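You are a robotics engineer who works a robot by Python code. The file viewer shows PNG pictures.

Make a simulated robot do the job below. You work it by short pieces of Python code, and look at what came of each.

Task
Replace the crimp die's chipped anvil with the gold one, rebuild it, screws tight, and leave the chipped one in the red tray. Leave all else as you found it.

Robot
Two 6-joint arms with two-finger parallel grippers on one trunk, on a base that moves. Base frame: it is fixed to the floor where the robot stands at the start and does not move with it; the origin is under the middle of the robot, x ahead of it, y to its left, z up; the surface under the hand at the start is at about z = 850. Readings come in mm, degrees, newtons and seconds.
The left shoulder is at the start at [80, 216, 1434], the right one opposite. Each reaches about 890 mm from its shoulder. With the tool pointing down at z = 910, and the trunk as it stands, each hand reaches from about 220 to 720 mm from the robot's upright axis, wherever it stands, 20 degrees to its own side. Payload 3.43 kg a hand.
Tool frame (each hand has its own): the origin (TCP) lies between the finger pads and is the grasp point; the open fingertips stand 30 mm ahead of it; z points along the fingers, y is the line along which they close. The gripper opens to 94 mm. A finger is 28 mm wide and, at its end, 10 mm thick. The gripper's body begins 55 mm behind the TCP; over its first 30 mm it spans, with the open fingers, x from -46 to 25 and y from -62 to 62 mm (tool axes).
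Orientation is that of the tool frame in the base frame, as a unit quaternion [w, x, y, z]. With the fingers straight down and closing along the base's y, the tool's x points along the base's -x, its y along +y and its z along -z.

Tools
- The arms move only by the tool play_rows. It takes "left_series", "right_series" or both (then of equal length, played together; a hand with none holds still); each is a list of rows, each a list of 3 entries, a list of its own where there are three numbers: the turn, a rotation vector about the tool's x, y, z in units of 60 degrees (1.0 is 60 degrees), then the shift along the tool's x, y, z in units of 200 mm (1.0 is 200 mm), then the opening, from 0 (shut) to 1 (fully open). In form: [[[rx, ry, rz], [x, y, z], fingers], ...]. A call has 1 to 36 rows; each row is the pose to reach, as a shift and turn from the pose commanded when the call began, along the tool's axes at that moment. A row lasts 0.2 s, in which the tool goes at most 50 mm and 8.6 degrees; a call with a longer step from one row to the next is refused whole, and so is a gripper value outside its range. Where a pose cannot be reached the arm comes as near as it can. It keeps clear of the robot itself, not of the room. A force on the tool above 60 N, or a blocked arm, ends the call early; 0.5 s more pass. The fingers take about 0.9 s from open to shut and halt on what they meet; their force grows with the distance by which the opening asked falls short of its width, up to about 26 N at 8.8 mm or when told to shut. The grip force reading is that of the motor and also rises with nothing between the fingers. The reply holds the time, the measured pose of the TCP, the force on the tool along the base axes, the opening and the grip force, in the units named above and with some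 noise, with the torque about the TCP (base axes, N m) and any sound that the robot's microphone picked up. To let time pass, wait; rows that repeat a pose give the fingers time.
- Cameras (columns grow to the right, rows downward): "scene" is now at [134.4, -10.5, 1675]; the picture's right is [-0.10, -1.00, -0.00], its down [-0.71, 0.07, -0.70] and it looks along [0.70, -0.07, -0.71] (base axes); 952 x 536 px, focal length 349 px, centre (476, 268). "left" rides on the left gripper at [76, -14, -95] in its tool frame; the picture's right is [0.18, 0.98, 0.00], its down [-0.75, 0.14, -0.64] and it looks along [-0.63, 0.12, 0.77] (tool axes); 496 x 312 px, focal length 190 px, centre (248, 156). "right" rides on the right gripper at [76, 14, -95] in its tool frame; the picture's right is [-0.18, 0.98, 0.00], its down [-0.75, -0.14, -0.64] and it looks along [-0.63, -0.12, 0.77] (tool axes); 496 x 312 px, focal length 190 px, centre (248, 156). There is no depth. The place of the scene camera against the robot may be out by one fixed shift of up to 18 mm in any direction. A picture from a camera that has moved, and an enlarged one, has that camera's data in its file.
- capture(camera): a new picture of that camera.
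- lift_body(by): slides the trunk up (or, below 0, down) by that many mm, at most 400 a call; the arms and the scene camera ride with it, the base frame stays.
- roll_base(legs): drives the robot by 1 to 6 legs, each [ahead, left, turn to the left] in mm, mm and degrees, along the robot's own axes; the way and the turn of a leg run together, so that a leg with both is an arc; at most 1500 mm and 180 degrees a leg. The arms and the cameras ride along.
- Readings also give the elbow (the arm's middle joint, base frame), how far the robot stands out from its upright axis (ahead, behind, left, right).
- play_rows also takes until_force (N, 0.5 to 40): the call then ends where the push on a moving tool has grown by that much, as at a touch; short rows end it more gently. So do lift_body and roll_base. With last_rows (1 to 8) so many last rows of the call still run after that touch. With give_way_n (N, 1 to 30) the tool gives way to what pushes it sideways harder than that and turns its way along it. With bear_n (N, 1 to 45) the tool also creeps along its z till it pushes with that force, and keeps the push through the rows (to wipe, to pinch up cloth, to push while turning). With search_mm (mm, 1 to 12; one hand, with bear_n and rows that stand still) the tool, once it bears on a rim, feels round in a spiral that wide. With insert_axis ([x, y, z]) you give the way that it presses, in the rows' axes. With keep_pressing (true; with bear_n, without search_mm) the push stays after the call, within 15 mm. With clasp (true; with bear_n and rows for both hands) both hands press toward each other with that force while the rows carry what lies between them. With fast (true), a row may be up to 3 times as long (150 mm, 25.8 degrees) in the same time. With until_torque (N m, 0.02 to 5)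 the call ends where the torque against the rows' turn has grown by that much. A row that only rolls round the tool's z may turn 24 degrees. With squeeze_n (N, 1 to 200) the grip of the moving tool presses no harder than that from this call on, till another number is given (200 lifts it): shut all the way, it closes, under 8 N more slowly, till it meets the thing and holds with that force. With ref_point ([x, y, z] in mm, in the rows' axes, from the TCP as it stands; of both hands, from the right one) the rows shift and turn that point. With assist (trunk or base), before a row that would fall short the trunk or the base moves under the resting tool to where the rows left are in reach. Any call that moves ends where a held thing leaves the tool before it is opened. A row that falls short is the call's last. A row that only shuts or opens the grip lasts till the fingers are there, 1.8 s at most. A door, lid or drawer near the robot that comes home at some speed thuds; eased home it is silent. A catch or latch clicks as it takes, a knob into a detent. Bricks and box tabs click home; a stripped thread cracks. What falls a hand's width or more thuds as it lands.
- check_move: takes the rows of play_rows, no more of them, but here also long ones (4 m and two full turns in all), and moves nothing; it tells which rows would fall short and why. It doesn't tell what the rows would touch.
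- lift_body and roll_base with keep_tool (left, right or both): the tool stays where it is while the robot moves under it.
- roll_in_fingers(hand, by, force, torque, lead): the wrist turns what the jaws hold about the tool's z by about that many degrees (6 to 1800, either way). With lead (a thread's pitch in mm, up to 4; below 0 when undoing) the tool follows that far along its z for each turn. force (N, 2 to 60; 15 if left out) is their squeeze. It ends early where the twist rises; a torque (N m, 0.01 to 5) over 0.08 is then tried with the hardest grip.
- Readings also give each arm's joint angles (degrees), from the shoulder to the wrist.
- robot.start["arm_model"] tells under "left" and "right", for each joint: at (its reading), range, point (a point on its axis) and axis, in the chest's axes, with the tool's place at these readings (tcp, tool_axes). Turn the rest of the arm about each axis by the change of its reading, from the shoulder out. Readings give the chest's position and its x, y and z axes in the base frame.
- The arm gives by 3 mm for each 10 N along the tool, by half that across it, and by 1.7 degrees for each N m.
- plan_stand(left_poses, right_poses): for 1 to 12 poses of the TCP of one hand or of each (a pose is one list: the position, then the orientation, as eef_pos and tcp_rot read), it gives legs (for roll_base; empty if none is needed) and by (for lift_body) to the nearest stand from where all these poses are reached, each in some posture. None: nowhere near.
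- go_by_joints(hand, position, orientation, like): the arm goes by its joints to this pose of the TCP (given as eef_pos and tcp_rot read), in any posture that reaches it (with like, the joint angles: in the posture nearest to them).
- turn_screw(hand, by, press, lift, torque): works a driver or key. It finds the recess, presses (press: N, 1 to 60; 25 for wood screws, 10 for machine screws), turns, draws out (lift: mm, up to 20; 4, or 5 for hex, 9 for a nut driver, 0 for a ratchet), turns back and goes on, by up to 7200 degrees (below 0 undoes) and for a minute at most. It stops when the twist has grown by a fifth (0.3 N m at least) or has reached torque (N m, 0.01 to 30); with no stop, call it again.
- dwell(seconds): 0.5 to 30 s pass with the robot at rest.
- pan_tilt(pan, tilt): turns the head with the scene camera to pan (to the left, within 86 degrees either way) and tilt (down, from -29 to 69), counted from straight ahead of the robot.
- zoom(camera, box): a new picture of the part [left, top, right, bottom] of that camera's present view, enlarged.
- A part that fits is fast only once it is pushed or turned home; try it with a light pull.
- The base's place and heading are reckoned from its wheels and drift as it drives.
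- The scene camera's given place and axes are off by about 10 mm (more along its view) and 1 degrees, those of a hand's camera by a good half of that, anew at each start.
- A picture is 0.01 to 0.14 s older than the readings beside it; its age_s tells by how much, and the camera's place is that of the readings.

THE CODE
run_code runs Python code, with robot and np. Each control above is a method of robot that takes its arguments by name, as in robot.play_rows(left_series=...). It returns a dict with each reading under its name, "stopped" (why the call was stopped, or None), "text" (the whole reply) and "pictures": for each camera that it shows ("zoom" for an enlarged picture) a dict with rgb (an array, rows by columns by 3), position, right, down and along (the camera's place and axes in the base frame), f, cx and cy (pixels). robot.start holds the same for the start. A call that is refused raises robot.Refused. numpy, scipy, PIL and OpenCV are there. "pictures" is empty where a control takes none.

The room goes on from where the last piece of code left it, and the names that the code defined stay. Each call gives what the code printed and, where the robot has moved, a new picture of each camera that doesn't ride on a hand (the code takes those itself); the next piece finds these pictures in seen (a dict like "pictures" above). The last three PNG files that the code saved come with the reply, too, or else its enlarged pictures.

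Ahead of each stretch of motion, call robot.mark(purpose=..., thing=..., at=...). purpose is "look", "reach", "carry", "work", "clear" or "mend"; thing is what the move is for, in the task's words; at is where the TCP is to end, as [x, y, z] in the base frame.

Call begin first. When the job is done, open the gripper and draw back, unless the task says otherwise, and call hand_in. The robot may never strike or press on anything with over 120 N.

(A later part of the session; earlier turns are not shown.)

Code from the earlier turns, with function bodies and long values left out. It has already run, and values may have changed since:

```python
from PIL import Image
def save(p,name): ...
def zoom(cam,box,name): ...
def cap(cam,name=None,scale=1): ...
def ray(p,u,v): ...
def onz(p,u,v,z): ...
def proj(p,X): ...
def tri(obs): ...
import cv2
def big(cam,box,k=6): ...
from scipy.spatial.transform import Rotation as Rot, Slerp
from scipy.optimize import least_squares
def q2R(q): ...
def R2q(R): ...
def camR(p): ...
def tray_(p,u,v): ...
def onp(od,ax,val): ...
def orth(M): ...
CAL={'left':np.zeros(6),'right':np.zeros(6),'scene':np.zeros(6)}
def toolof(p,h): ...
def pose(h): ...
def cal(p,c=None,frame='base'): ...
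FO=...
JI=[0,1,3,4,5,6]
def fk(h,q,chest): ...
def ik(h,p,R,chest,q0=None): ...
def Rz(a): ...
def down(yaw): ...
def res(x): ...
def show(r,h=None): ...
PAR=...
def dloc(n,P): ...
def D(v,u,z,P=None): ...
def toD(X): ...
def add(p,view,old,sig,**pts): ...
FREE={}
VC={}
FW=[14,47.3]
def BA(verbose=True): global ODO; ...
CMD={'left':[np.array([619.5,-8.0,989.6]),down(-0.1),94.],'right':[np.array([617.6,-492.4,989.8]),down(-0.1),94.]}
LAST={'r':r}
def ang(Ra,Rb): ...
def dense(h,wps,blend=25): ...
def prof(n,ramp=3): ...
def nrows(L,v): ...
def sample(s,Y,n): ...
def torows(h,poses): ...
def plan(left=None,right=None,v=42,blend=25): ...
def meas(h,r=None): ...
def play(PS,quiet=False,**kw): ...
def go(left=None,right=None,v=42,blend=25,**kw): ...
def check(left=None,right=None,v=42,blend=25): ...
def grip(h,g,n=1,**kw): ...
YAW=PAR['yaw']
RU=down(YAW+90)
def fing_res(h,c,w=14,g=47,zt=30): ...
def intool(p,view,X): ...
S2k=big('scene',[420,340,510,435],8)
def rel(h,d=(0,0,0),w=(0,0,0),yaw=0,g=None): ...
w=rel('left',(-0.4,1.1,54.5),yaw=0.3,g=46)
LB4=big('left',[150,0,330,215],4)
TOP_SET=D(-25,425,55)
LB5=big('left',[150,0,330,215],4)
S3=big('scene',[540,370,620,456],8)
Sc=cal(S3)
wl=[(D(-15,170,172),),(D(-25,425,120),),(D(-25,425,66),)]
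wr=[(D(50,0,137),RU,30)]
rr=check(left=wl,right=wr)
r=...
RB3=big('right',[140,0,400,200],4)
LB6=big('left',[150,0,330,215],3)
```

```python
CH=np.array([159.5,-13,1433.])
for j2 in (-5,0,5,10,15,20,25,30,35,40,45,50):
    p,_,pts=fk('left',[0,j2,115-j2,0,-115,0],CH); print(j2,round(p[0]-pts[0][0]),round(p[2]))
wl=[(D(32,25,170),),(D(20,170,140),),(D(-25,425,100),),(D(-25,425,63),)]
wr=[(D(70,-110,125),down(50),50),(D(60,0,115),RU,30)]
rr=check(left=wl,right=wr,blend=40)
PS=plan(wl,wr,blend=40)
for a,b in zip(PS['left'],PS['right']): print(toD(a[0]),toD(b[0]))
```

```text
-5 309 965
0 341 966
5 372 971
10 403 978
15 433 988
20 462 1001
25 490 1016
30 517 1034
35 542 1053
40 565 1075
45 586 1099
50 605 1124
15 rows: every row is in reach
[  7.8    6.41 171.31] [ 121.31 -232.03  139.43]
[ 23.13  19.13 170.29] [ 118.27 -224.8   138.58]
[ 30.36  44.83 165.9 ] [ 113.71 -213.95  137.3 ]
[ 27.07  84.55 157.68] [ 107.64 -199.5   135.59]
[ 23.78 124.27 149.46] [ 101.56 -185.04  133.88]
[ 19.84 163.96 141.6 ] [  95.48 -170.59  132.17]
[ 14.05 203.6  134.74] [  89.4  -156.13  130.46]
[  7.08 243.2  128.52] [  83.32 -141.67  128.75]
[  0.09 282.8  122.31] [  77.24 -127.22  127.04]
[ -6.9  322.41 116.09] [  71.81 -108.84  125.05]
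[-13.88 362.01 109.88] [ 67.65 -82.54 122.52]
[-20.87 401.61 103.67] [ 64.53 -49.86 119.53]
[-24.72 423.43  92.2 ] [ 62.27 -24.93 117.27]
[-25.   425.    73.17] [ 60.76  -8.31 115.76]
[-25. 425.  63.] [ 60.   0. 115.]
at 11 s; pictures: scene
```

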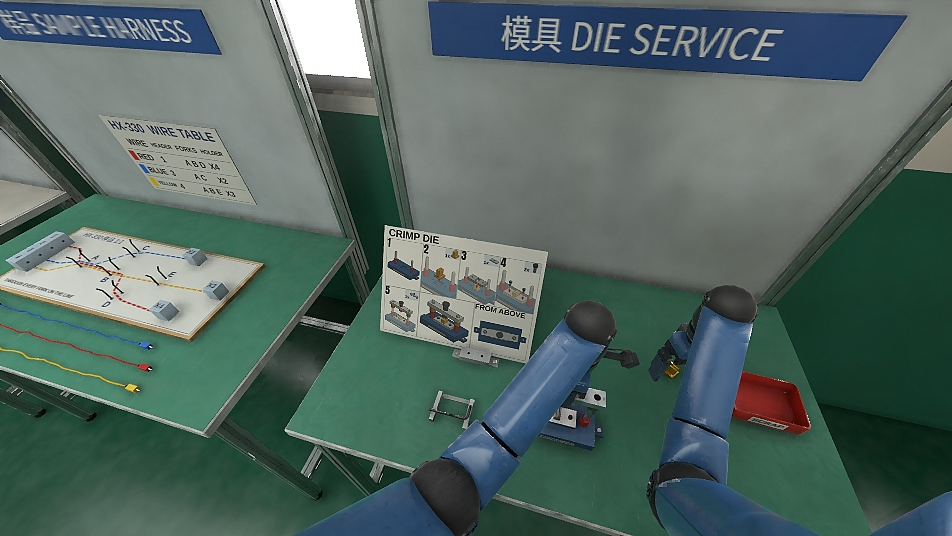

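```python
wl=[(D(40,28,171),),(D(38,170,146),),(D(-25,425,100),),(D(-25,425,63),)]
r=go(left=wl,right=wr,blend=40)
if not r['stopped']:
    r=go(left=[rel('left',w=(0,0,-10))],v=1.5,until_force=3.5)
print(toD(pose('left')[0]))
RB3=big('right',[140,0,400,200],4);save(RB3,'a.png')
LB6=big('left',[150,0,330,215],4);save(LB6,'b.png')
```

```text
t 15.2 stopped: None
  left [716.3, 179.0, 912.5] F [1.2, -0.1, -4.2] M [0.0, 0.02, 0.02] w 31.7 g 25.9 q [-2.8, 19.8, 0.0, 79.1, -0.2, -99.2, 71.8]
  right [648.1, -251.1, 965.2] F [0.1, 1.4, 0.1] M [0.0, 0.05, 0.0] w 31.3 g 0.1 q [3.1, 10.1, 0.0, 102.3, 0.2, -112.4, -71.9]
  chest [161.7, -11.5, 1434.2] | head pan, tilt: [-5.6, 45.2]
   left cmd [717.17 177.22 912.94] eef-cmd [-0.87  1.78 -0.44] [ 0.12  0.22 -0.2 ] cam-cmd [ 0.37  1.14 -0.61] [ 0.29  0.25 -0.24]
   right cmd [ 643.69 -249.93  964.94] eef-cmd [ 4.41 -1.17  0.26] [ 0.25  0.04 -0.06] cam-cmd [ 1.85 -0.88 -2.01] [ 0.31  0.04 -0.09]
  extra: ["left joints allow a turn about the tool's z of: [240.0, -100.0]", "right joints allow a turn about the tool's z of: [240.0, -100.0]"]
t 17.9 stopped: stopped in row 10 (left hand): the force on the tool changed by as much as was asked; the commanded pose now lies on the row's line, as far along as the tool got
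  left [717.8, 176.6, 905.0] F [0.3, -0.3, -3.4] M [0.01, -0.04, 0.01] w 31.7 g 25.6 q [-3.0, 19.9, 0.0, 77.6, -0.2, -97.8, 72.1]
  chest [161.7, -11.6, 1434.1] | stopped in row 10 (left hand): the force on the tool changed by as much as was asked; the commanded pose now lies on the row's line, as far along as the tool got
   left cmd [717.6  176.87 905.01] eef-cmd [ 0.2  -0.27 -0.01] [-0.08 -0.01  0.  ] cam-cmd [-0.2   0.27  0.01] [ 0.08  0.01 -0.  ]
  extra: ["left joints allow a turn about the tool's z of: [240.0, -100.0]", "stopped in row 10 (left hand): the force on the tool changed by as much as was asked; the commanded pose now lies on the row's line, as far along as the tool got"]
[-24.76 425.01  55.08]
at 18 s; pictures: scene, a.png, b.png
```

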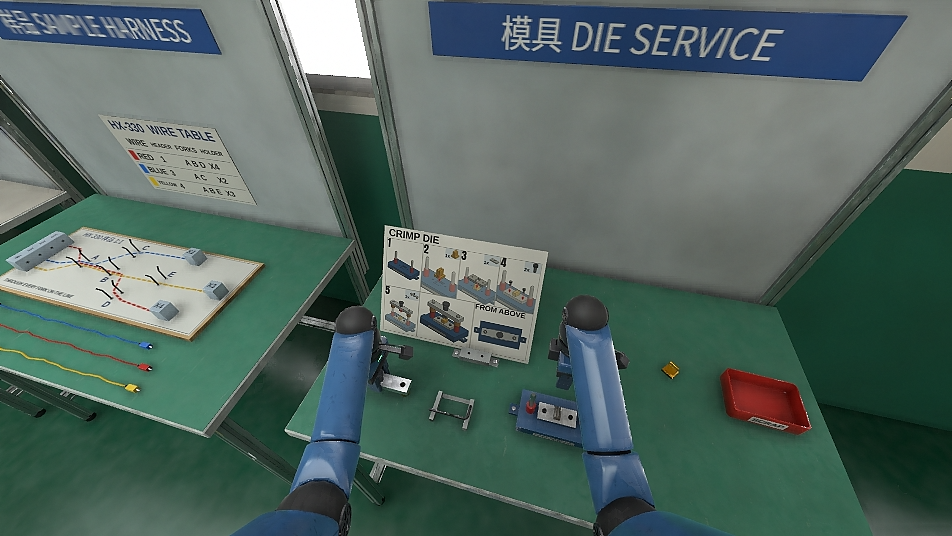

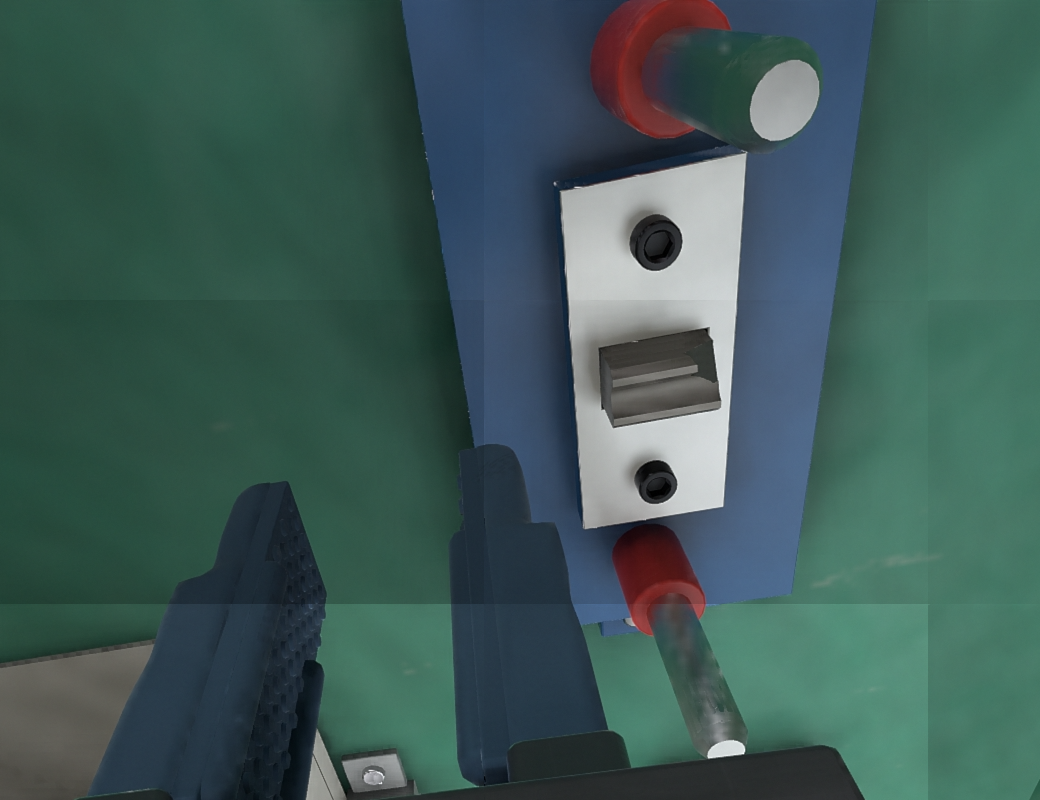

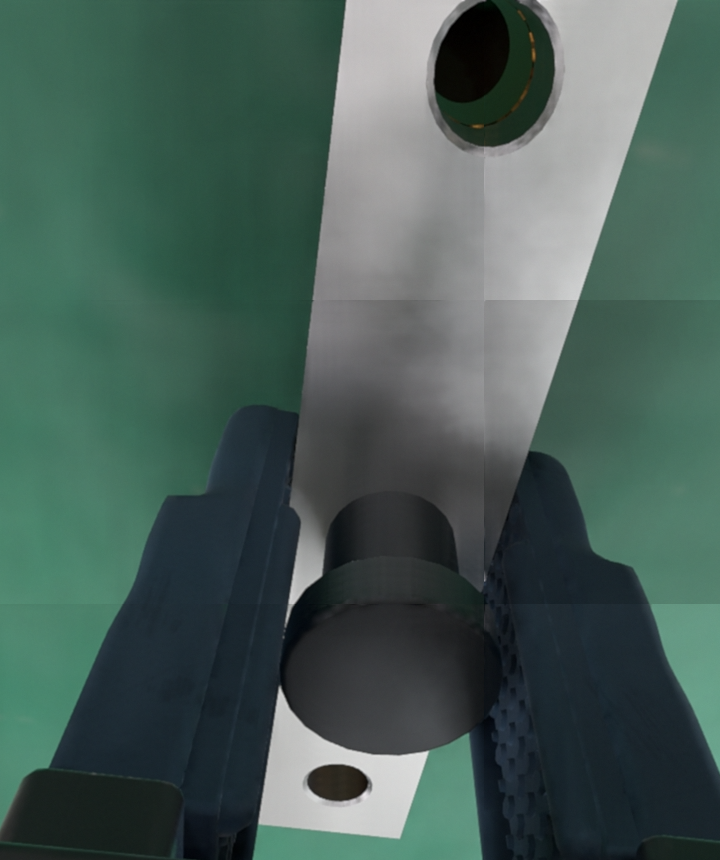

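```python
ow=r['right_grip_width']; print(ow)
FO['right']+=[(RB3,289,481,1,-1,ow),(RB3,326,595,-1,-1,ow),(RB3,458,450,1,1,ow)]
add(RB3,'R2',0,1.2,post_R=(785,100),post_L=(727,749),cl_brt=(560,191),cl_frt=(746,153),cl_blt=(584,528),cl_flt=(724,506),scr_R=(657,246),scr_L=(658,486),base_flt=(792,594),stbR=(373,776))
BA()
for n in ('k5','kshort','ktip','stL','stR'): print(n,FREE[n],toD(FREE[n]))
def fkpose(h,r=None):
    r=r or LAST['r']; A=orth(np.array(r['chest axes']).T); q=np.array(r[h+'_joint angles'])[JI]
    p,R,_=fk(h,q,np.zeros(3)); return A@p+r['chest position'],A@R
for h in CMD: print(h,CMD[h][0],fkpose(h)[0],pose(h)[0],r[h+'_eef_pos'])
def rect(p,c,half,z,k=20,gam=1.0,grid=None,half2=None):
    """top view in die axes: up=+v, left=+u"""
    h2=half2 or half; n=int(2*half*k);m=int(2*h2*k)
    jj,ii=np.meshgrid(np.arange(m)+.5,np.arange(n)+.5)
    loc=np.stack([c[0]+half-ii/k,c[1]+h2-jj/k,np.full_like(ii,z)],-1)
    uv=proj(p,loc@Rz(PAR['yaw']).T+D(0,0,0))-0.5
    im=cv2.remap(p['rgb'],uv[...,0].astype(np.float32),uv[...,1].astype(np.float32),cv2.INTER_CUBIC)
    return (255*(im/255.)**gam).astype(np.uint8)
RB4=big('right',[270,25,335,140],6); Pc=cal(RB4,CAL['right']+VC['R2'])
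Image.fromarray(np.hstack([rect(Pc,(0,s*29),8,40,30,0.5) for s in (1,-1)])).save('a.png')
Image.fromarray(rect(Pc,(0,0),25,34,10,0.8,half2=48)).save('b.png')
```

```text
31.3
  big L2 base_flt [-3.96  0.74]
{'left': array([-9.06,  2.41, 13.9 , -0.12, -0.43,  0.05]), 'right': array([ 1.95,  8.01, -2.76, -0.47,  0.38, -0.03]), 'scene': array([ 0.53,  4.57, -4.15, -0.01, -0.34,  0.7 ])} [13.74 47.77] [-0.47 -0.54 -0.04]
{'cx': 587.39, 'cy': -228.27, 'yaw': -21.13, 'z0': 849.92, 'BL': 84.91, 'BW': 44.82, 'BH': 24.08, 'CL': 41.7, 'CW': 18.71, 'CH': 33.99, 'TL': 76.07, 'TW': 15.97, 'T0': 76.26, 'T1': 92.24, 'PU': 60.13, 'PH': 102.0, 'SU': 28.82, 'SH': 39.74, 'KH': 120.98, 'bU': 97.23, 'bH': 9.93}
L0 [ 0.15 -0.01 -0.32  0.06 -0.01 -0.01]
L1 [ 0.33  0.04  0.25 -0.07 -0.01 -0.01]
L2 [ 0.26  0.17  0.33 -0.05  0.1   0.05]
R0 [-0.25  0.07 -0.39 -0.03 -0.06  0.09]
R1 [ 0.2   0.08  0.21  0.03  0.03 -0.02]
R2 [-0.25 -0.81 -0.09  0.   -0.02  0.01]
S0 [ 0.04  0.07 -0.03  0.    0.01  0.  ]
S1 [-0.04 -0.07 -0.06 -0.   -0.01 -0.01]
S2 [-0.01  0.01  0.09  0.   -0.    0.02]
k5 [622.51  16.   868.15] [-55.3  240.51  18.23]
kshort [637.6  -37.54 866.86] [-21.92 196.01  16.95]
ktip [640.13  60.93 865.51] [-55.06 288.77  15.6 ]
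stL [776.41 -45.51 866.63] [110.44 238.61  16.71]
stR [762.87 -79.13 867.24] [109.92 202.37  17.33]
left [717.6  176.87 905.01] [717.88 178.04 905.55] [717.4  177.14 905.02] [717.8, 176.6, 905.0]
right [ 643.69 -249.93  964.94] [ 646.81 -249.42  964.87] [ 645.62 -250.51  963.89] [645.7, -251.3, 964.3]
at 18 s; pictures: a.png, b.png
```

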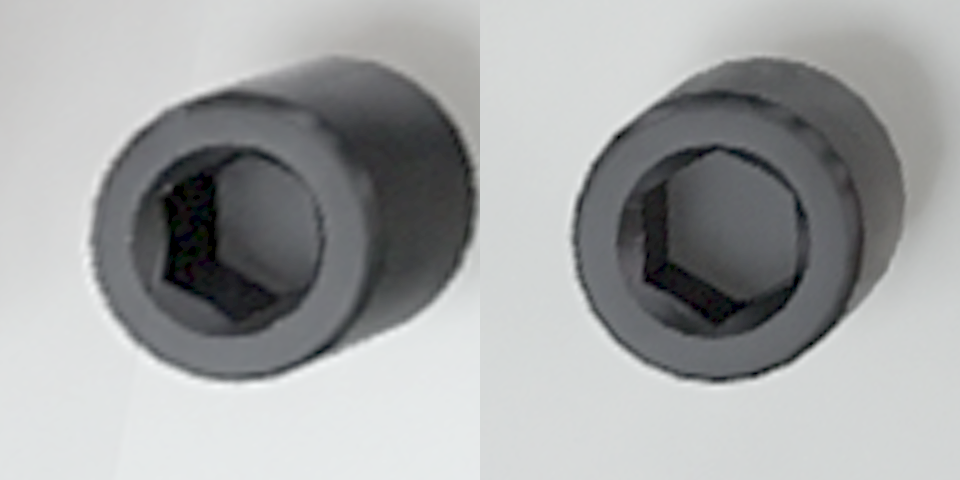

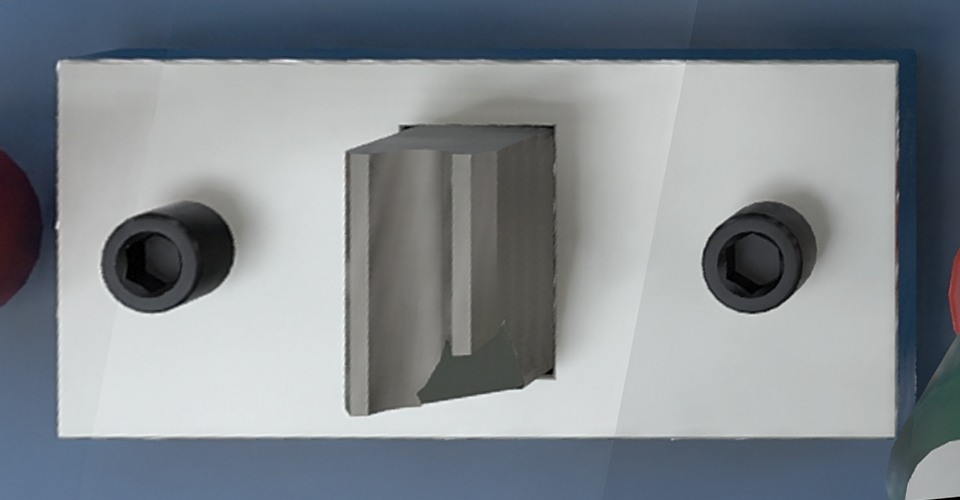

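```python
PAR['SU']=29.0
TOP_DOWN=[CMD['left'][0].copy(),CMD['left'][1].copy()]
CMD['right'][0]=np.array([645.6,-250.3,964.4]); CMD['right'][1]=meas('right')[1]
robot.mark(purpose='clear',thing="crimp die's top plate",at=D(0,440,140).tolist())
r=grip('left',50,quiet=True)
KEYG=D(-55.2,250,37.5)
wl=[rel('left',w=(0,0,65)),(D(5,440,145),down(YAW-90),30)]
wr=[(D(48,125,108),RU,26),(D(-55.2,250,72),RU,24)]
rr=check(left=wl,right=wr)
if 'every row' in rr['text']:
    robot.mark(purpose='reach',thing='hex key',at=KEYG.tolist())
    r=go(left=wl,right=wr,v=48)
RB5=big('right',[170,20,330,200],5);save(RB5,'a.png')
zoom('scene',[330,340,430,410],'b.png');
```

```text
30 rows: left hand would fall short: row 18, 19, 20, 21, 22, 23, 24, 25, 26, 27, 28, 29, 30 (row 18: joint 6 at its end (1 is at the shoulder); short by 2.0 mm and 5.0 degrees; another posture of the arm reaches the last pose; with assist the robot looks for a place from which the rows are in reach)
at 19 s; pictures: scene, a.png, b.png
```

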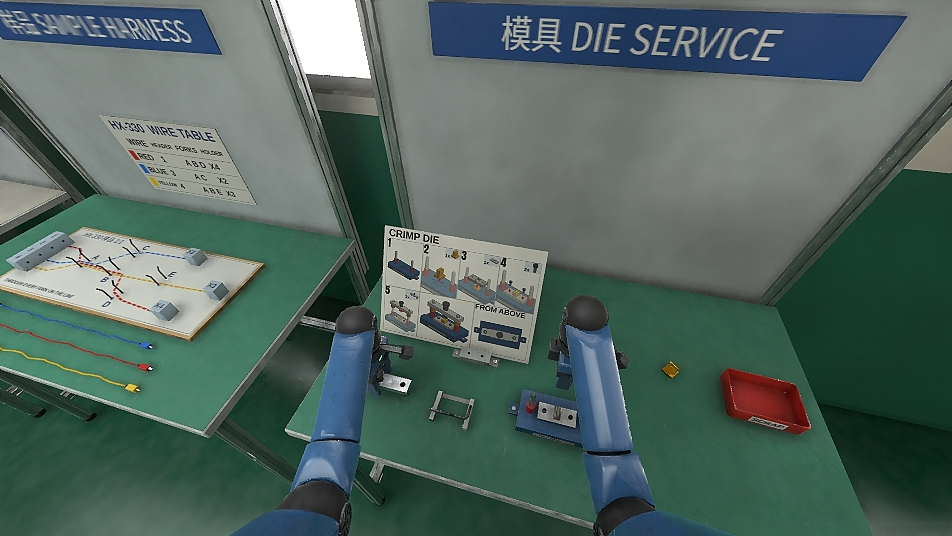

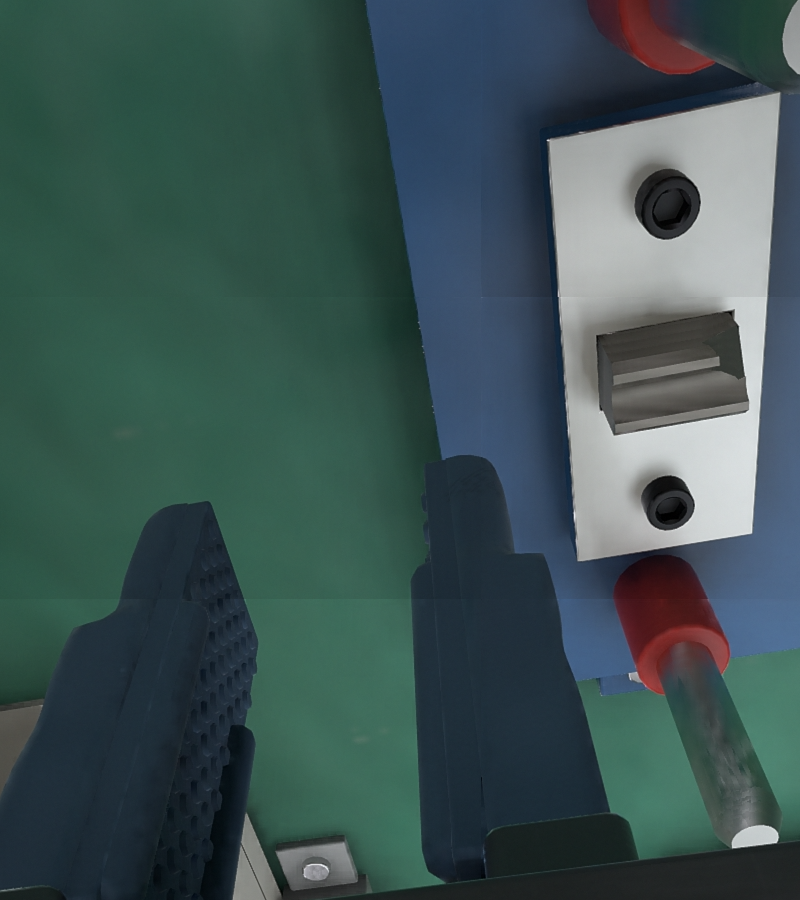

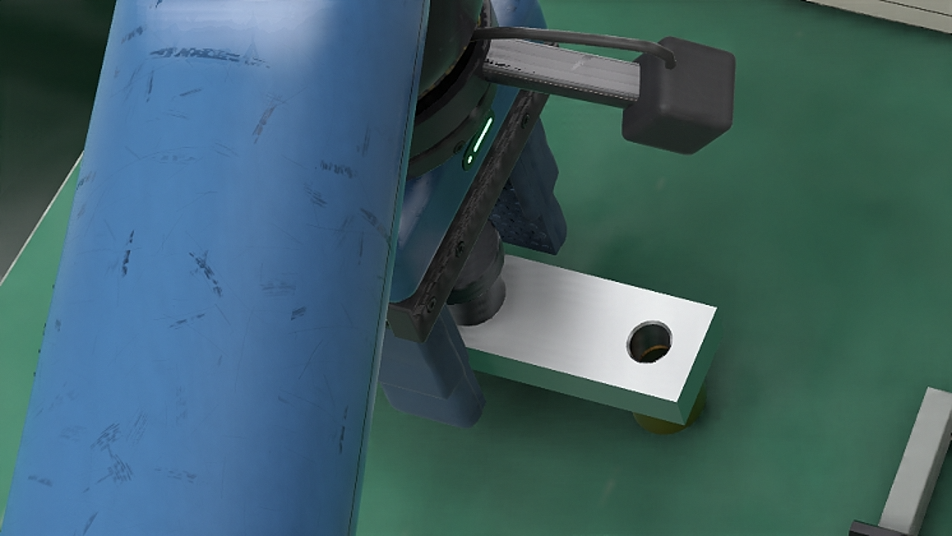

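```python
wl=[rel('left',w=(0,0,62)),(D(0,445,140),down(-15),40)]
wr=[(D(48,115,108),RU,26),(D(-55.2,250,72),RU,24)]
rr=check(left=wl,right=wr,v=48)
if 'every row' in rr['text']:
    robot.mark(purpose='reach',thing='hex key',at=KEYG.tolist())
    r=go(left=wl,right=wr,v=48)
    RB5=big('right',[170,20,330,200],5);save(RB5,'a.png')
    LB7=big('left',[100,0,400,200],3);save(LB7,'b.png')
```

```text
15 rows: every row is in reach
t 22.2 stopped: None
  left [745.9, 186.1, 990.5] F [0.4, 0.1, 0.6] M [-0.01, 0.0, -0.02] w 40.8 g 0.1 q [-1.7, 26.5, 0.0, 82.8, 0.0, -109.3, -12.9]
  right [626.4, 26.7, 921.9] F [-0.5, -0.4, 0.3] M [-0.01, 0.01, 0.01] w 25.0 g 0.0 q [-33.5, 17.4, 0.0, 84.2, 0.0, -101.7, -35.5]
  chest [160.5, -12.2, 1433.7] | head pan, tilt: [-5.6, 45.2]
   left cmd [747.8  186.81 989.92] eef-cmd [-1.9  -0.71  0.58] [0.   0.   0.07] cam-cmd [-0.76  0.33  0.24] [ 0.04 -0.12  0.3 ]
   right cmd [626.02  24.82 921.92] eef-cmd [ 0.38  1.88 -0.02] [ 0.09  0.06 -0.06] cam-cmd [-0.44 -0.43 -0.83] [ 0.03 -0.08 -0.14]
  extra: ["left joints allow a turn about the tool's z of: [160.0, -180.0]", "right joints allow a turn about the tool's z of: [200.0, -130.0]"]
at 22 s; pictures: scene, a.png, b.png
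```

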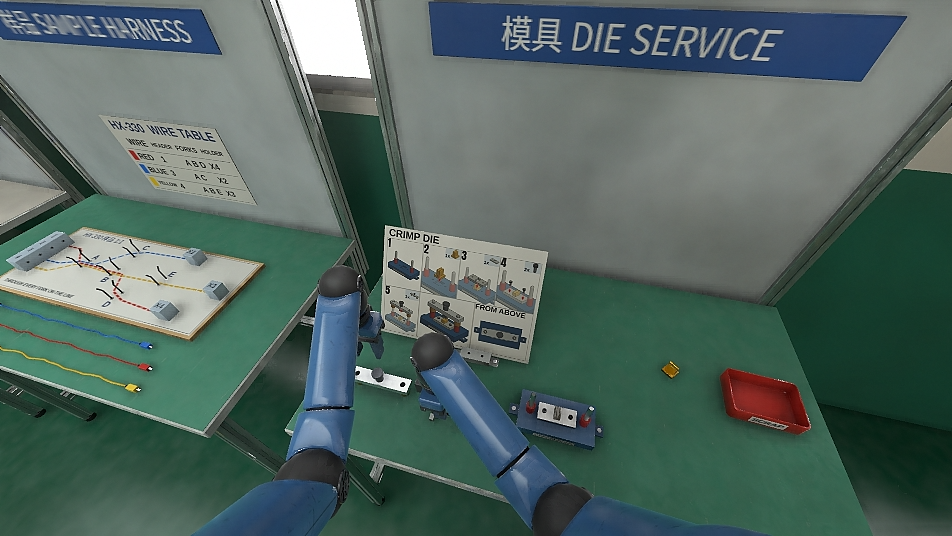

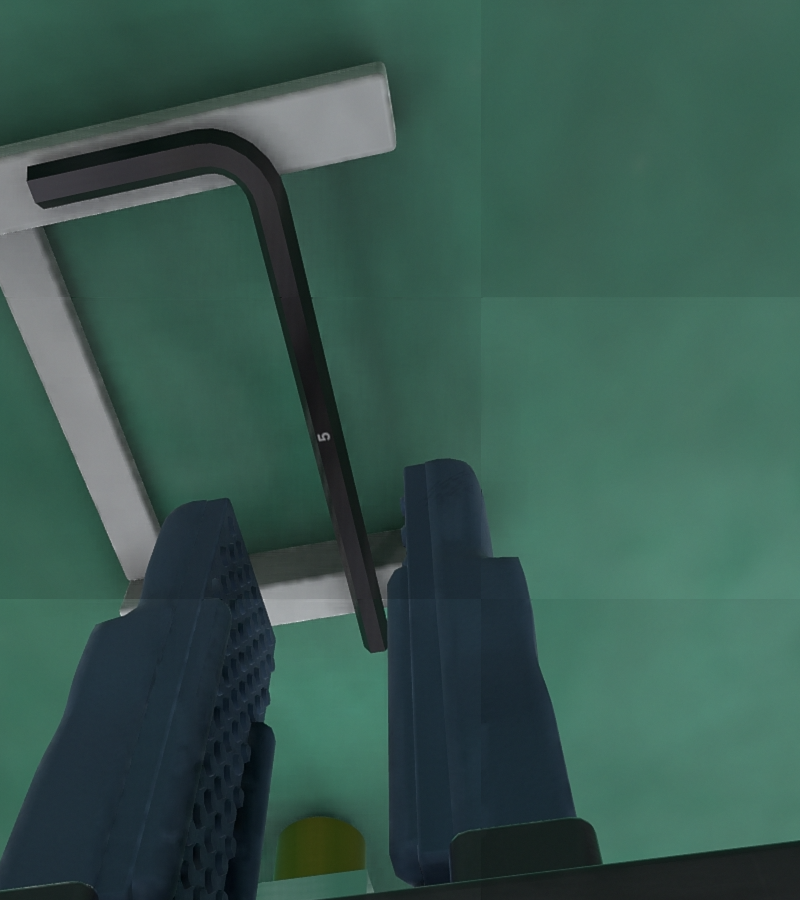

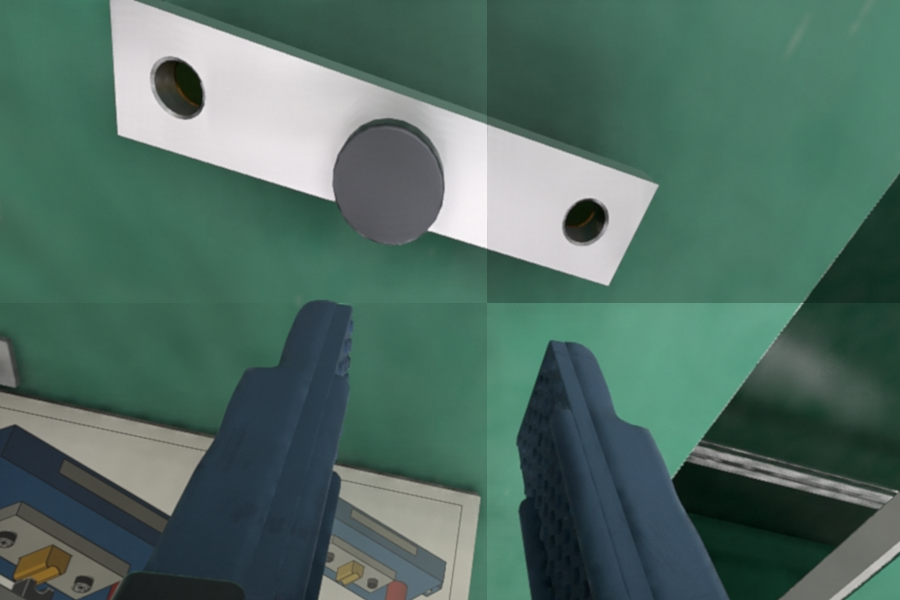

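```python
Pt=cal(RB5,None,'tool')
for uv in ((273,205),(324,437),(376,652),(32,192),(190,157)): print(uv,onp(ray(Pt,*uv),2,54.3))
print(proj(Pt,[FW[0],-(FW[1]-47+12.5),30]),proj(Pt,[FW[0],(FW[1]-47+12.5),30]))
S4=big('scene',[500,378,610,456],8); save(S4,'a.png'); S4g=big('scene',[655,355,690,385],12); save(S4g,'b.png')
def horiz(az):
    z=np.array([np.cos(np.radians(az)),np.sin(np.radians(az)),0]);x=np.array([0,0,1.]);return np.stack([x,np.cross(z,x),z],1)
for az in (YAW,0):
    RH=horiz(az); HK=D(17,171,112)
    wr=[(D(-55,250,95),),(HK-23*RH[:,2],RH)]
    PS=plan(right=wr,v=48); q=np.array(r['right_joint angles'])[JI]
    print(az)
    for p,R,g in PS['right'][::2]+PS['right'][-1:]:
        q,e=ik('right',p,R,CH,q); pts=fk('right',q,CH)[2]; print(q,e,'wrist',pts[4].round(),'elbow',pts[2].round())
    check(right=wr,v=48)
```

```text
(273, 205) [46.75  0.08 54.3 ]
(324, 437) [ 9.76 -0.78 54.3 ]
(376, 652) [-37.69  -0.94  54.3 ]
(32, 192) [ 54.89 -33.99  54.3 ]
(190, 157) [55.03 -9.94 54.3 ]
[229.64 497.51] [403.05 467.61]
-21.130990875544605
[ -33.22   17.64   86.02    0.02 -103.67  -35.64] 0.0 wrist [ 626.   25. 1138.] elbow [ 361. -149. 1099.]
[ -35.28   18.04   87.54   -6.43 -106.49  -39.8 ] 0.0 wrist [ 617.   39. 1150.] elbow [ 360. -143. 1100.]
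[ -39.39   17.54   86.9   -19.45 -106.49  -48.2 ] 0.0 wrist [ 596.   64. 1142.] elbow [ 351. -137. 1099.]
[ -43.23   16.04   86.04  -32.13 -104.41  -56.09] 0.0 wrist [ 570.   82. 1125.] elbow [ 338. -136. 1095.]
[ -46.54   13.61   85.05  -44.23 -100.55  -62.97] 0.0 wrist [ 542.   91. 1101.] elbow [ 323. -141. 1090.]
[-49.09  10.37  83.99 -55.77 -95.22 -68.6 ] 0.0 wrist [ 515.   90. 1071.] elbow [ 306. -152. 1083.]
[-50.59   6.51  82.87 -67.05 -88.64 -72.84] 0.0 wrist [ 490.   77. 1037.] elbow [ 289. -168. 1077.]
[-50.67   2.24  81.72 -78.61 -80.91 -75.55] 0.0 wrist [ 469.   52. 1002.] elbow [ 272. -189. 1073.]
[-49.15  -1.61  80.69 -89.65 -73.19 -76.37] 0.0 wrist [456.  22. 973.] elbow [ 257. -208. 1070.]
[-47.93  -3.22  80.24 -94.89 -69.61 -76.14] 0.0 wrist [452.   7. 962.] elbow [ 250. -216. 1069.]
[-47.93  -3.22  80.24 -94.89 -69.61 -76.14] 0.0 wrist [452.   7. 962.] elbow [ 250. -216. 1069.]
19 rows: every row is in reach
0
[ -33.22   17.65   86.09    0.02 -103.75  -35.64] 0.0 wrist [ 626.   25. 1139.] elbow [ 361. -149. 1099.]
[ -35.3    17.32   88.59   -6.48 -105.63  -40.5 ] 0.0 wrist [ 614.   37. 1150.] elbow [ 356. -146. 1098.]
[ -39.36   15.29   90.14  -19.15 -103.71  -49.91] 0.0 wrist [ 585.   55. 1142.] elbow [ 341. -145. 1093.]
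[-43.1   12.22  91.47 -31.18 -99.47 -58.47] 0.0 wrist [ 553.   65. 1126.] elbow [ 322. -151. 1087.]
[-46.22   8.25  92.47 -42.42 -93.14 -65.71] 0.0 wrist [ 521.   66. 1103.] elbow [ 301. -165. 1080.]
[-48.35   3.6   93.05 -53.09 -84.98 -71.36] 0.0 wrist [ 491.   55. 1074.] elbow [ 279. -184. 1074.]
[-49.06  -1.43  93.1  -63.76 -75.15 -75.22] 0.0 wrist [ 466.   33. 1042.] elbow [ 258. -207. 1070.]
[-47.73  -6.46  92.55 -75.5  -63.66 -76.88] 0.0 wrist [ 448.    1. 1010.] elbow [ 237. -232. 1069.]
[-43.5  -11.    91.39 -90.43 -50.48 -74.95] 0.0 wrist [438. -40. 981.] elbow [ 216. -251. 1070.]
[ -38.97  -13.29   90.35 -103.53  -41.63  -70.11] 0.0 wrist [437. -69. 965.] elbow [ 203. -258. 1072.]
[ -37.87  -13.68   90.12 -106.75  -39.87  -68.56] 0.0 wrist [437. -75. 962.] elbow [ 200. -259. 1072.]
20 rows: every row is in reach
at 22 s; pictures: scene, a.png, b.png
```

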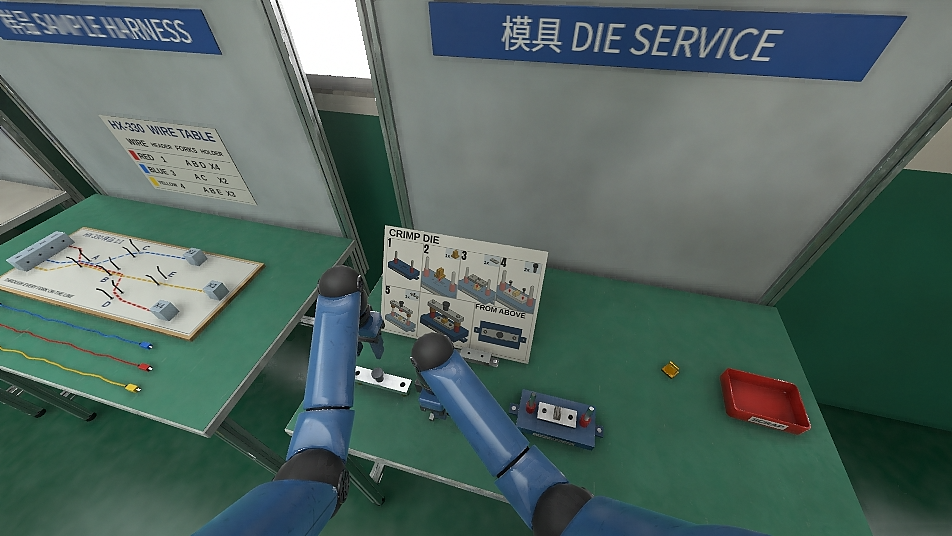

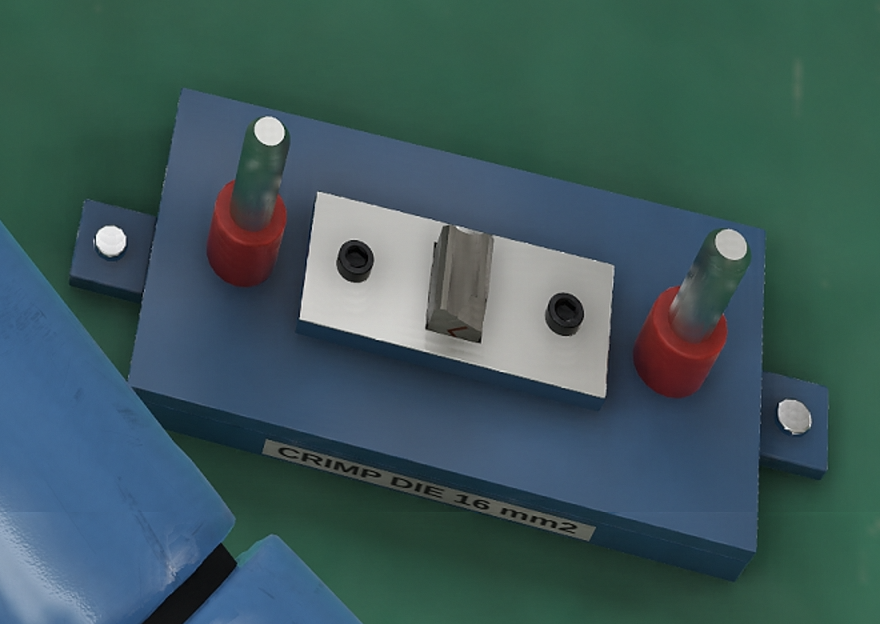

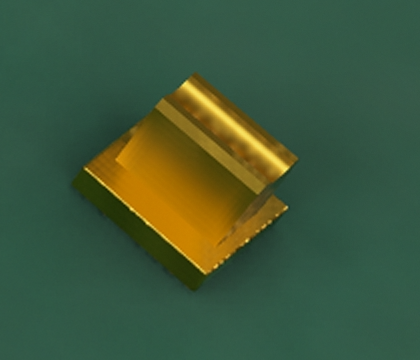

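```python
r=go(right=[rel('right',(0,-0.7,34.3),yaw=-0.4,g=18)],v=20)
if not r['stopped']: r=grip('right',0)
KEY_HOME=[CMD['right'][0].copy(),CMD['right'][1].copy()]
RB6=big('right',[170,20,330,200],5);save(RB6,'a.png')
```

```text
t 23.6 stopped: None
  right [626.6, 25.0, 888.0] F [0.6, 0.1, 0.5] M [0.0, -0.03, 0.0] w 18.1 g 0.0 q [-33.3, 17.3, 0.0, 78.4, 0.0, -95.7, -35.6]
  chest [160.5, -12.4, 1433.7] | head pan, tilt: [-5.6, 45.2]
   right cmd [626.67  24.57 887.62] eef-cmd [-0.07  0.43  0.38] [0.03 0.16 0.34] cam-cmd [-0.24  0.1  -0.77] [ 0.12 -0.    0.29]
  extra: ["right joints allow a turn about the tool's z of: [200.0, -130.0]"]
t 24.4 stopped: None
  right [627.5, 24.4, 887.5] F [-0.5, -1.0, 0.9] M [-0.04, 0.04, -0.01] w 4.7 g 26.1 q [-33.3, 17.4, 0.0, 78.3, 0.0, -95.8, -35.1]
  chest [160.3, -12.4, 1433.7] | head pan, tilt: [-5.6, 45.2]
   right cmd [626.67  24.57 887.62] eef-cmd [ 0.83 -0.17 -0.12] [-0.06  0.09 -0.07] cam-cmd [-0.68  0.78  0.61] [ 0.06  0.05 -0.28]
  extra: ["right joints allow a turn about the tool's z of: [200.0, -130.0]"]
at 24 s; pictures: scene, a.png
```

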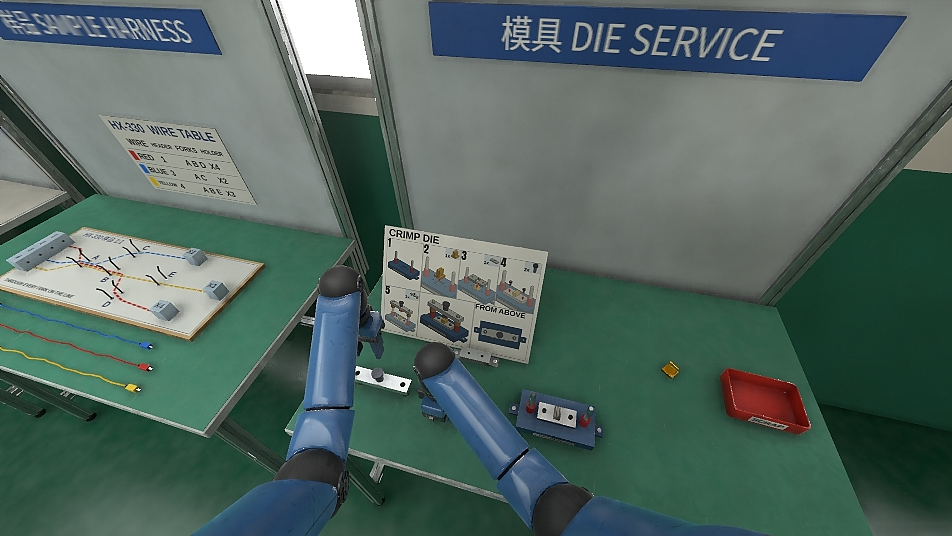

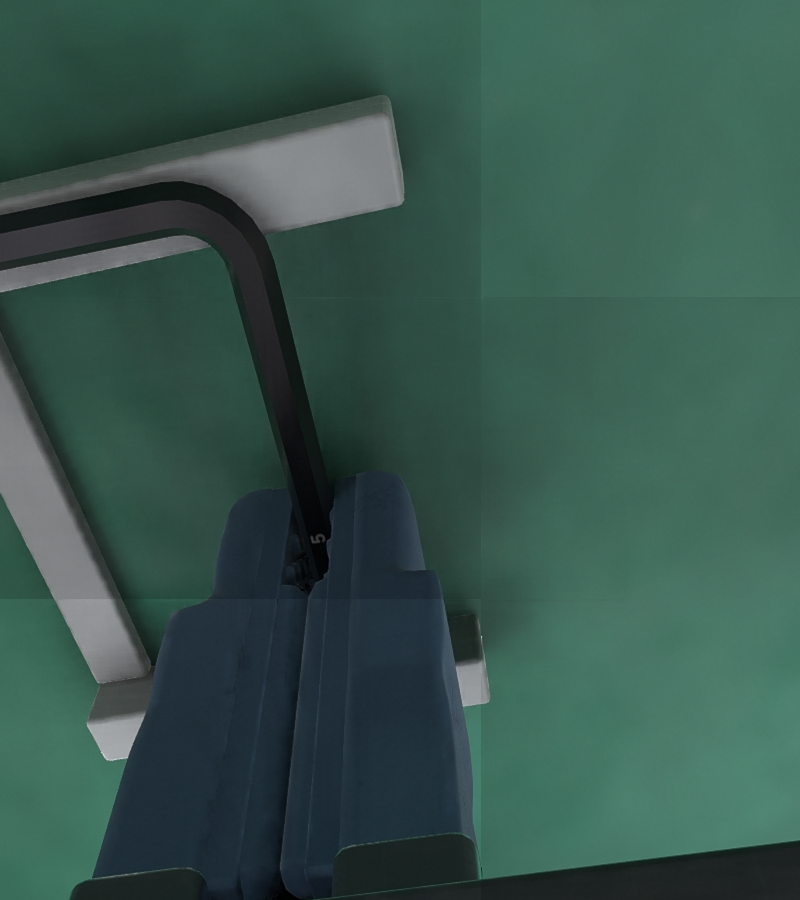

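```python
def stagger(PSs,starts):
    n=max(len(PSs[h])+starts[h] for h in PSs); out={}
    for h,ps in PSs.items():
        out[h]=[tuple(CMD[h])]*starts[h]+ps; out[h]+= [ps[-1]]*(n-len(out[h]))
    return out
def chk(PS):
    n=len(next(iter(PS.values()))); k=int(np.ceil(n/36))
    r=robot.check_move(**{h+'_series':torows(h,ps[::-1][::k][::-1]) for h,ps in PS.items()}); print(n,'rows:',r['text']); return 'every row' in r['text']
RH=horiz(YAW); HK=D(22,165,108); RL=down(YAW-90)
PS=stagger({'right':plan(right=[(D(-55,250,95),),(HK-23*RH[:,2],RH)],v=46)['right'],'left':plan(left=[(D(22,235,160),RL,26)],v=48)['left']},{'right':0,'left':12})
if chk(PS):
    robot.mark(purpose='carry',thing='hex key',at=(HK-23*RH[:,2]).tolist())
    r=play(PS)
    LB8=big('left',[150,80,330,230],5);save(LB8,'a.png')
    RB7=big('right',[100,20,330,200],4);save(RB7,'b.png')
    S5=big('scene',[440,330,530,420],8);save(S5,'c.png')
```

```text
27 rows: every row is in reach
t 30.9 stopped: None
  left [694.9, -16.3, 1009.4] F [-0.3, 0.3, -0.1] M [0.0, 0.01, 0.02] w 26.8 g 0.1 q [-25.6, 26.7, 0.0, 85.9, 0.1, -112.4, -85.3]
  right [647.2, -73.8, 956.9] F [0.0, -0.4, -1.1] M [0.0, 0.02, 0.0] w 4.7 g 25.9 q [-46.7, -3.4, 0.0, 79.4, -95.8, -68.5, -75.1]
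  chest [160.4, -12.4, 1433.7] | head pan, tilt: [-5.6, 45.2]
   right cmd [645.94 -74.   957.92] eef-cmd [ 1.26  0.2  -1.02] [-0.19 -0.13 -0.06] cam-cmd [1.5  0.59 0.37] [-0.07 -0.04 -0.16]
   left cmd [ 692.62  -17.   1009.92] eef-cmd [ 2.28  0.7  -0.52] [-0.19 -0.13  0.04] cam-cmd [ 3.41 -0.26 -0.02] [-0.24 -0.1   0.07]
  extra: ["left joints allow a turn about the tool's z of: [80.0, -250.0]", "right joints allow a turn about the tool's z of: [240.0, -90.0]"]
at 31 s; pictures: scene, a.png, b.png, c.png
```

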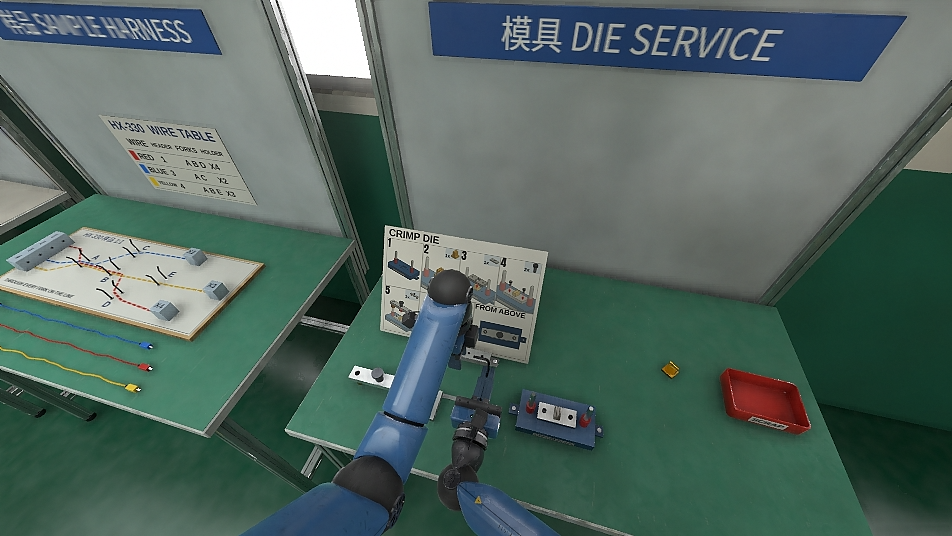

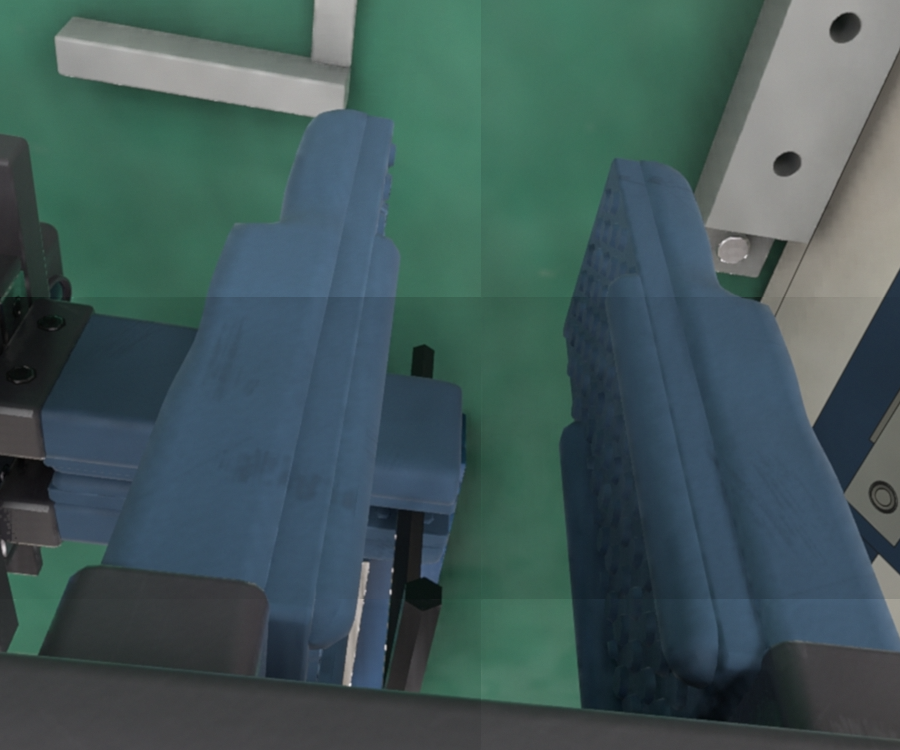

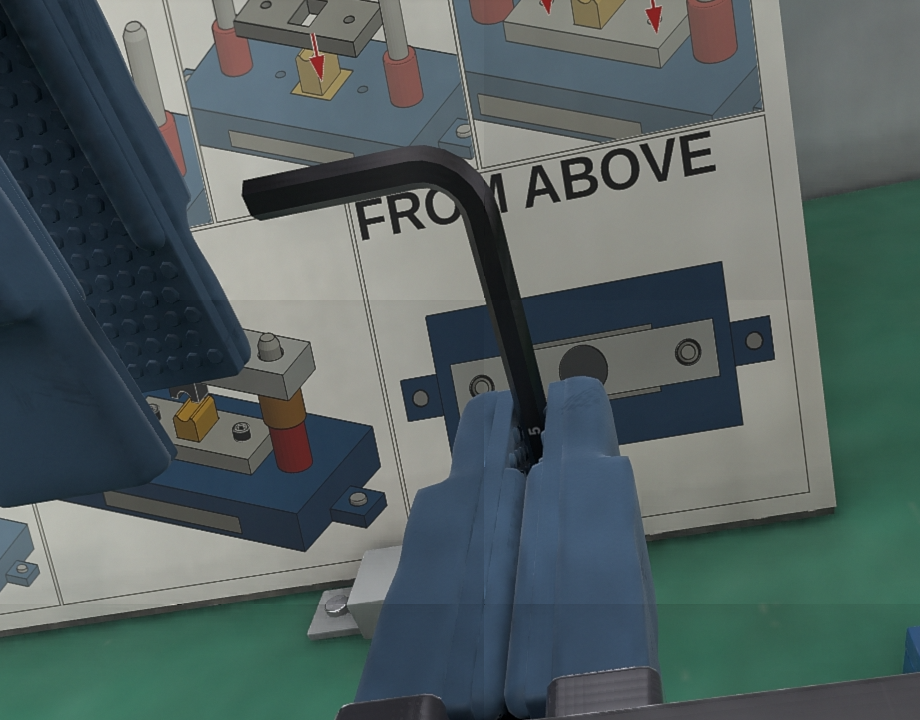

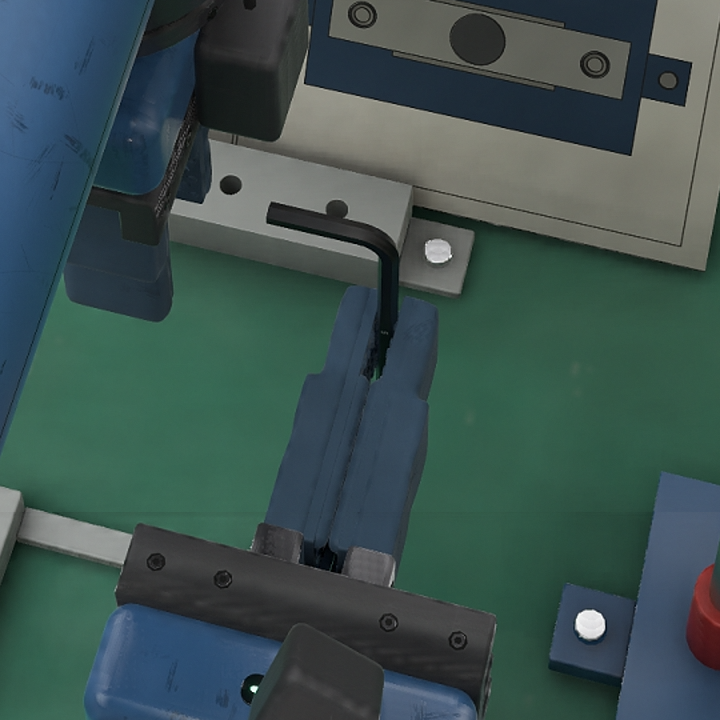

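```python
pl,Rl=meas('left');pr,Rr=meas('right')
Lt=cal(LB8,None,'tool');Rt_=cal(RB7,None,'tool')
print('key in right tool',[onp(ray(Rt_,*uv),2,22.5) for uv in ((249,200),(400,171),(486,240),(524,390))])
def TT(x): return Rot.from_rotvec(np.radians(x[3:])).as_matrix()@Rl.T@Rr, Rl.T@(pr-pl)+x[:3]
def f(x):
    R,t=TT(x)
    return np.r_[proj(Lt,R@[55,-34,22.5]+t)-[424,594],(proj(Lt,R@[-37.7,-2.9,22.5]+t)-[423,344]),proj(Rt_,R.T@(np.array([-13.7,14.2,30])-t))-[249,361],x[:3]/1.5,x[3:]/0.2]
print(f(np.zeros(6)));s=least_squares(f,np.zeros(6));print(s.x,s.fun[:6])
R,t=TT(s.x)
for X in ([-37.7,0,22.5],[55,0,22.5],[55,-34,22.5]): print(R@X+t)
```

```text
key in right tool [array([ 55.3 , -33.17,  22.5 ]), array([54.97, -9.67, 22.5 ]), array([43.15,  0.04, 22.5 ]), array([17.04, -0.31, 22.5 ])]
[-2.14 -5.24  1.52 -2.76 -4.84 14.67  0.    0.    0.    0.    0.    0.  ]
[-0.72 -0.13 -0.29  0.68 -0.28 -1.  ] [-2.69 -5.91 -1.55 -1.39 -4.07 10.53]
[-70.73  -2.78  89.87]
[-70.38  -1.59  -2.83]
[-36.39  -2.08  -2.71]
at 31 s; pictures: none, as the robot has not moved
```

```python
w=rel('left',(-70.5,-2.0,-8),g=18)
robot.mark(purpose='reach',thing='hex key',at=w[0].tolist())
r=go(left=[w],v=25)
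LB9=big('left',[170,70,300,190],6);save(LB9,'a.png')
RB8=big('right',[140,20,300,150],5);save(RB8,'b.png')
Lt=cal(LB9,None,'tool')
for X in ([0,0,98],[2.9,0,98],[34,0,5.2],[0,0,40]): print(X,proj(Lt,X))
```

```text
t 32.2 stopped: None
  left [666.3, -80.6, 1018.1] F [-0.2, 0.1, 0.0] M [0.02, 0.0, -0.02] w 17.7 g 0.1 q [-33.5, 28.2, 0.0, 85.1, -0.1, -113.1, -77.5]
  chest [160.5, -12.5, 1433.7] | head pan, tilt: [-5.6, 45.2]
   left cmd [ 665.34  -82.04 1017.92] eef-cmd [0.96 1.44 0.18] [-0.19 -0.13  0.04] cam-cmd [ 0.32  1.56 -0.4 ] [-0.11 -0.16  0.16]
  extra: ["left joints allow a turn about the tool's z of: [90.0, -250.0]"]
[0, 0, 98] [464.24 110.98]
[2.9, 0, 98] [467.55  92.97]
[34, 0, 5.2] [540.83 132.2 ]
[0, 0, 40] [463.38 292.54]
at 32 s; pictures: scene, a.png, b.png
```

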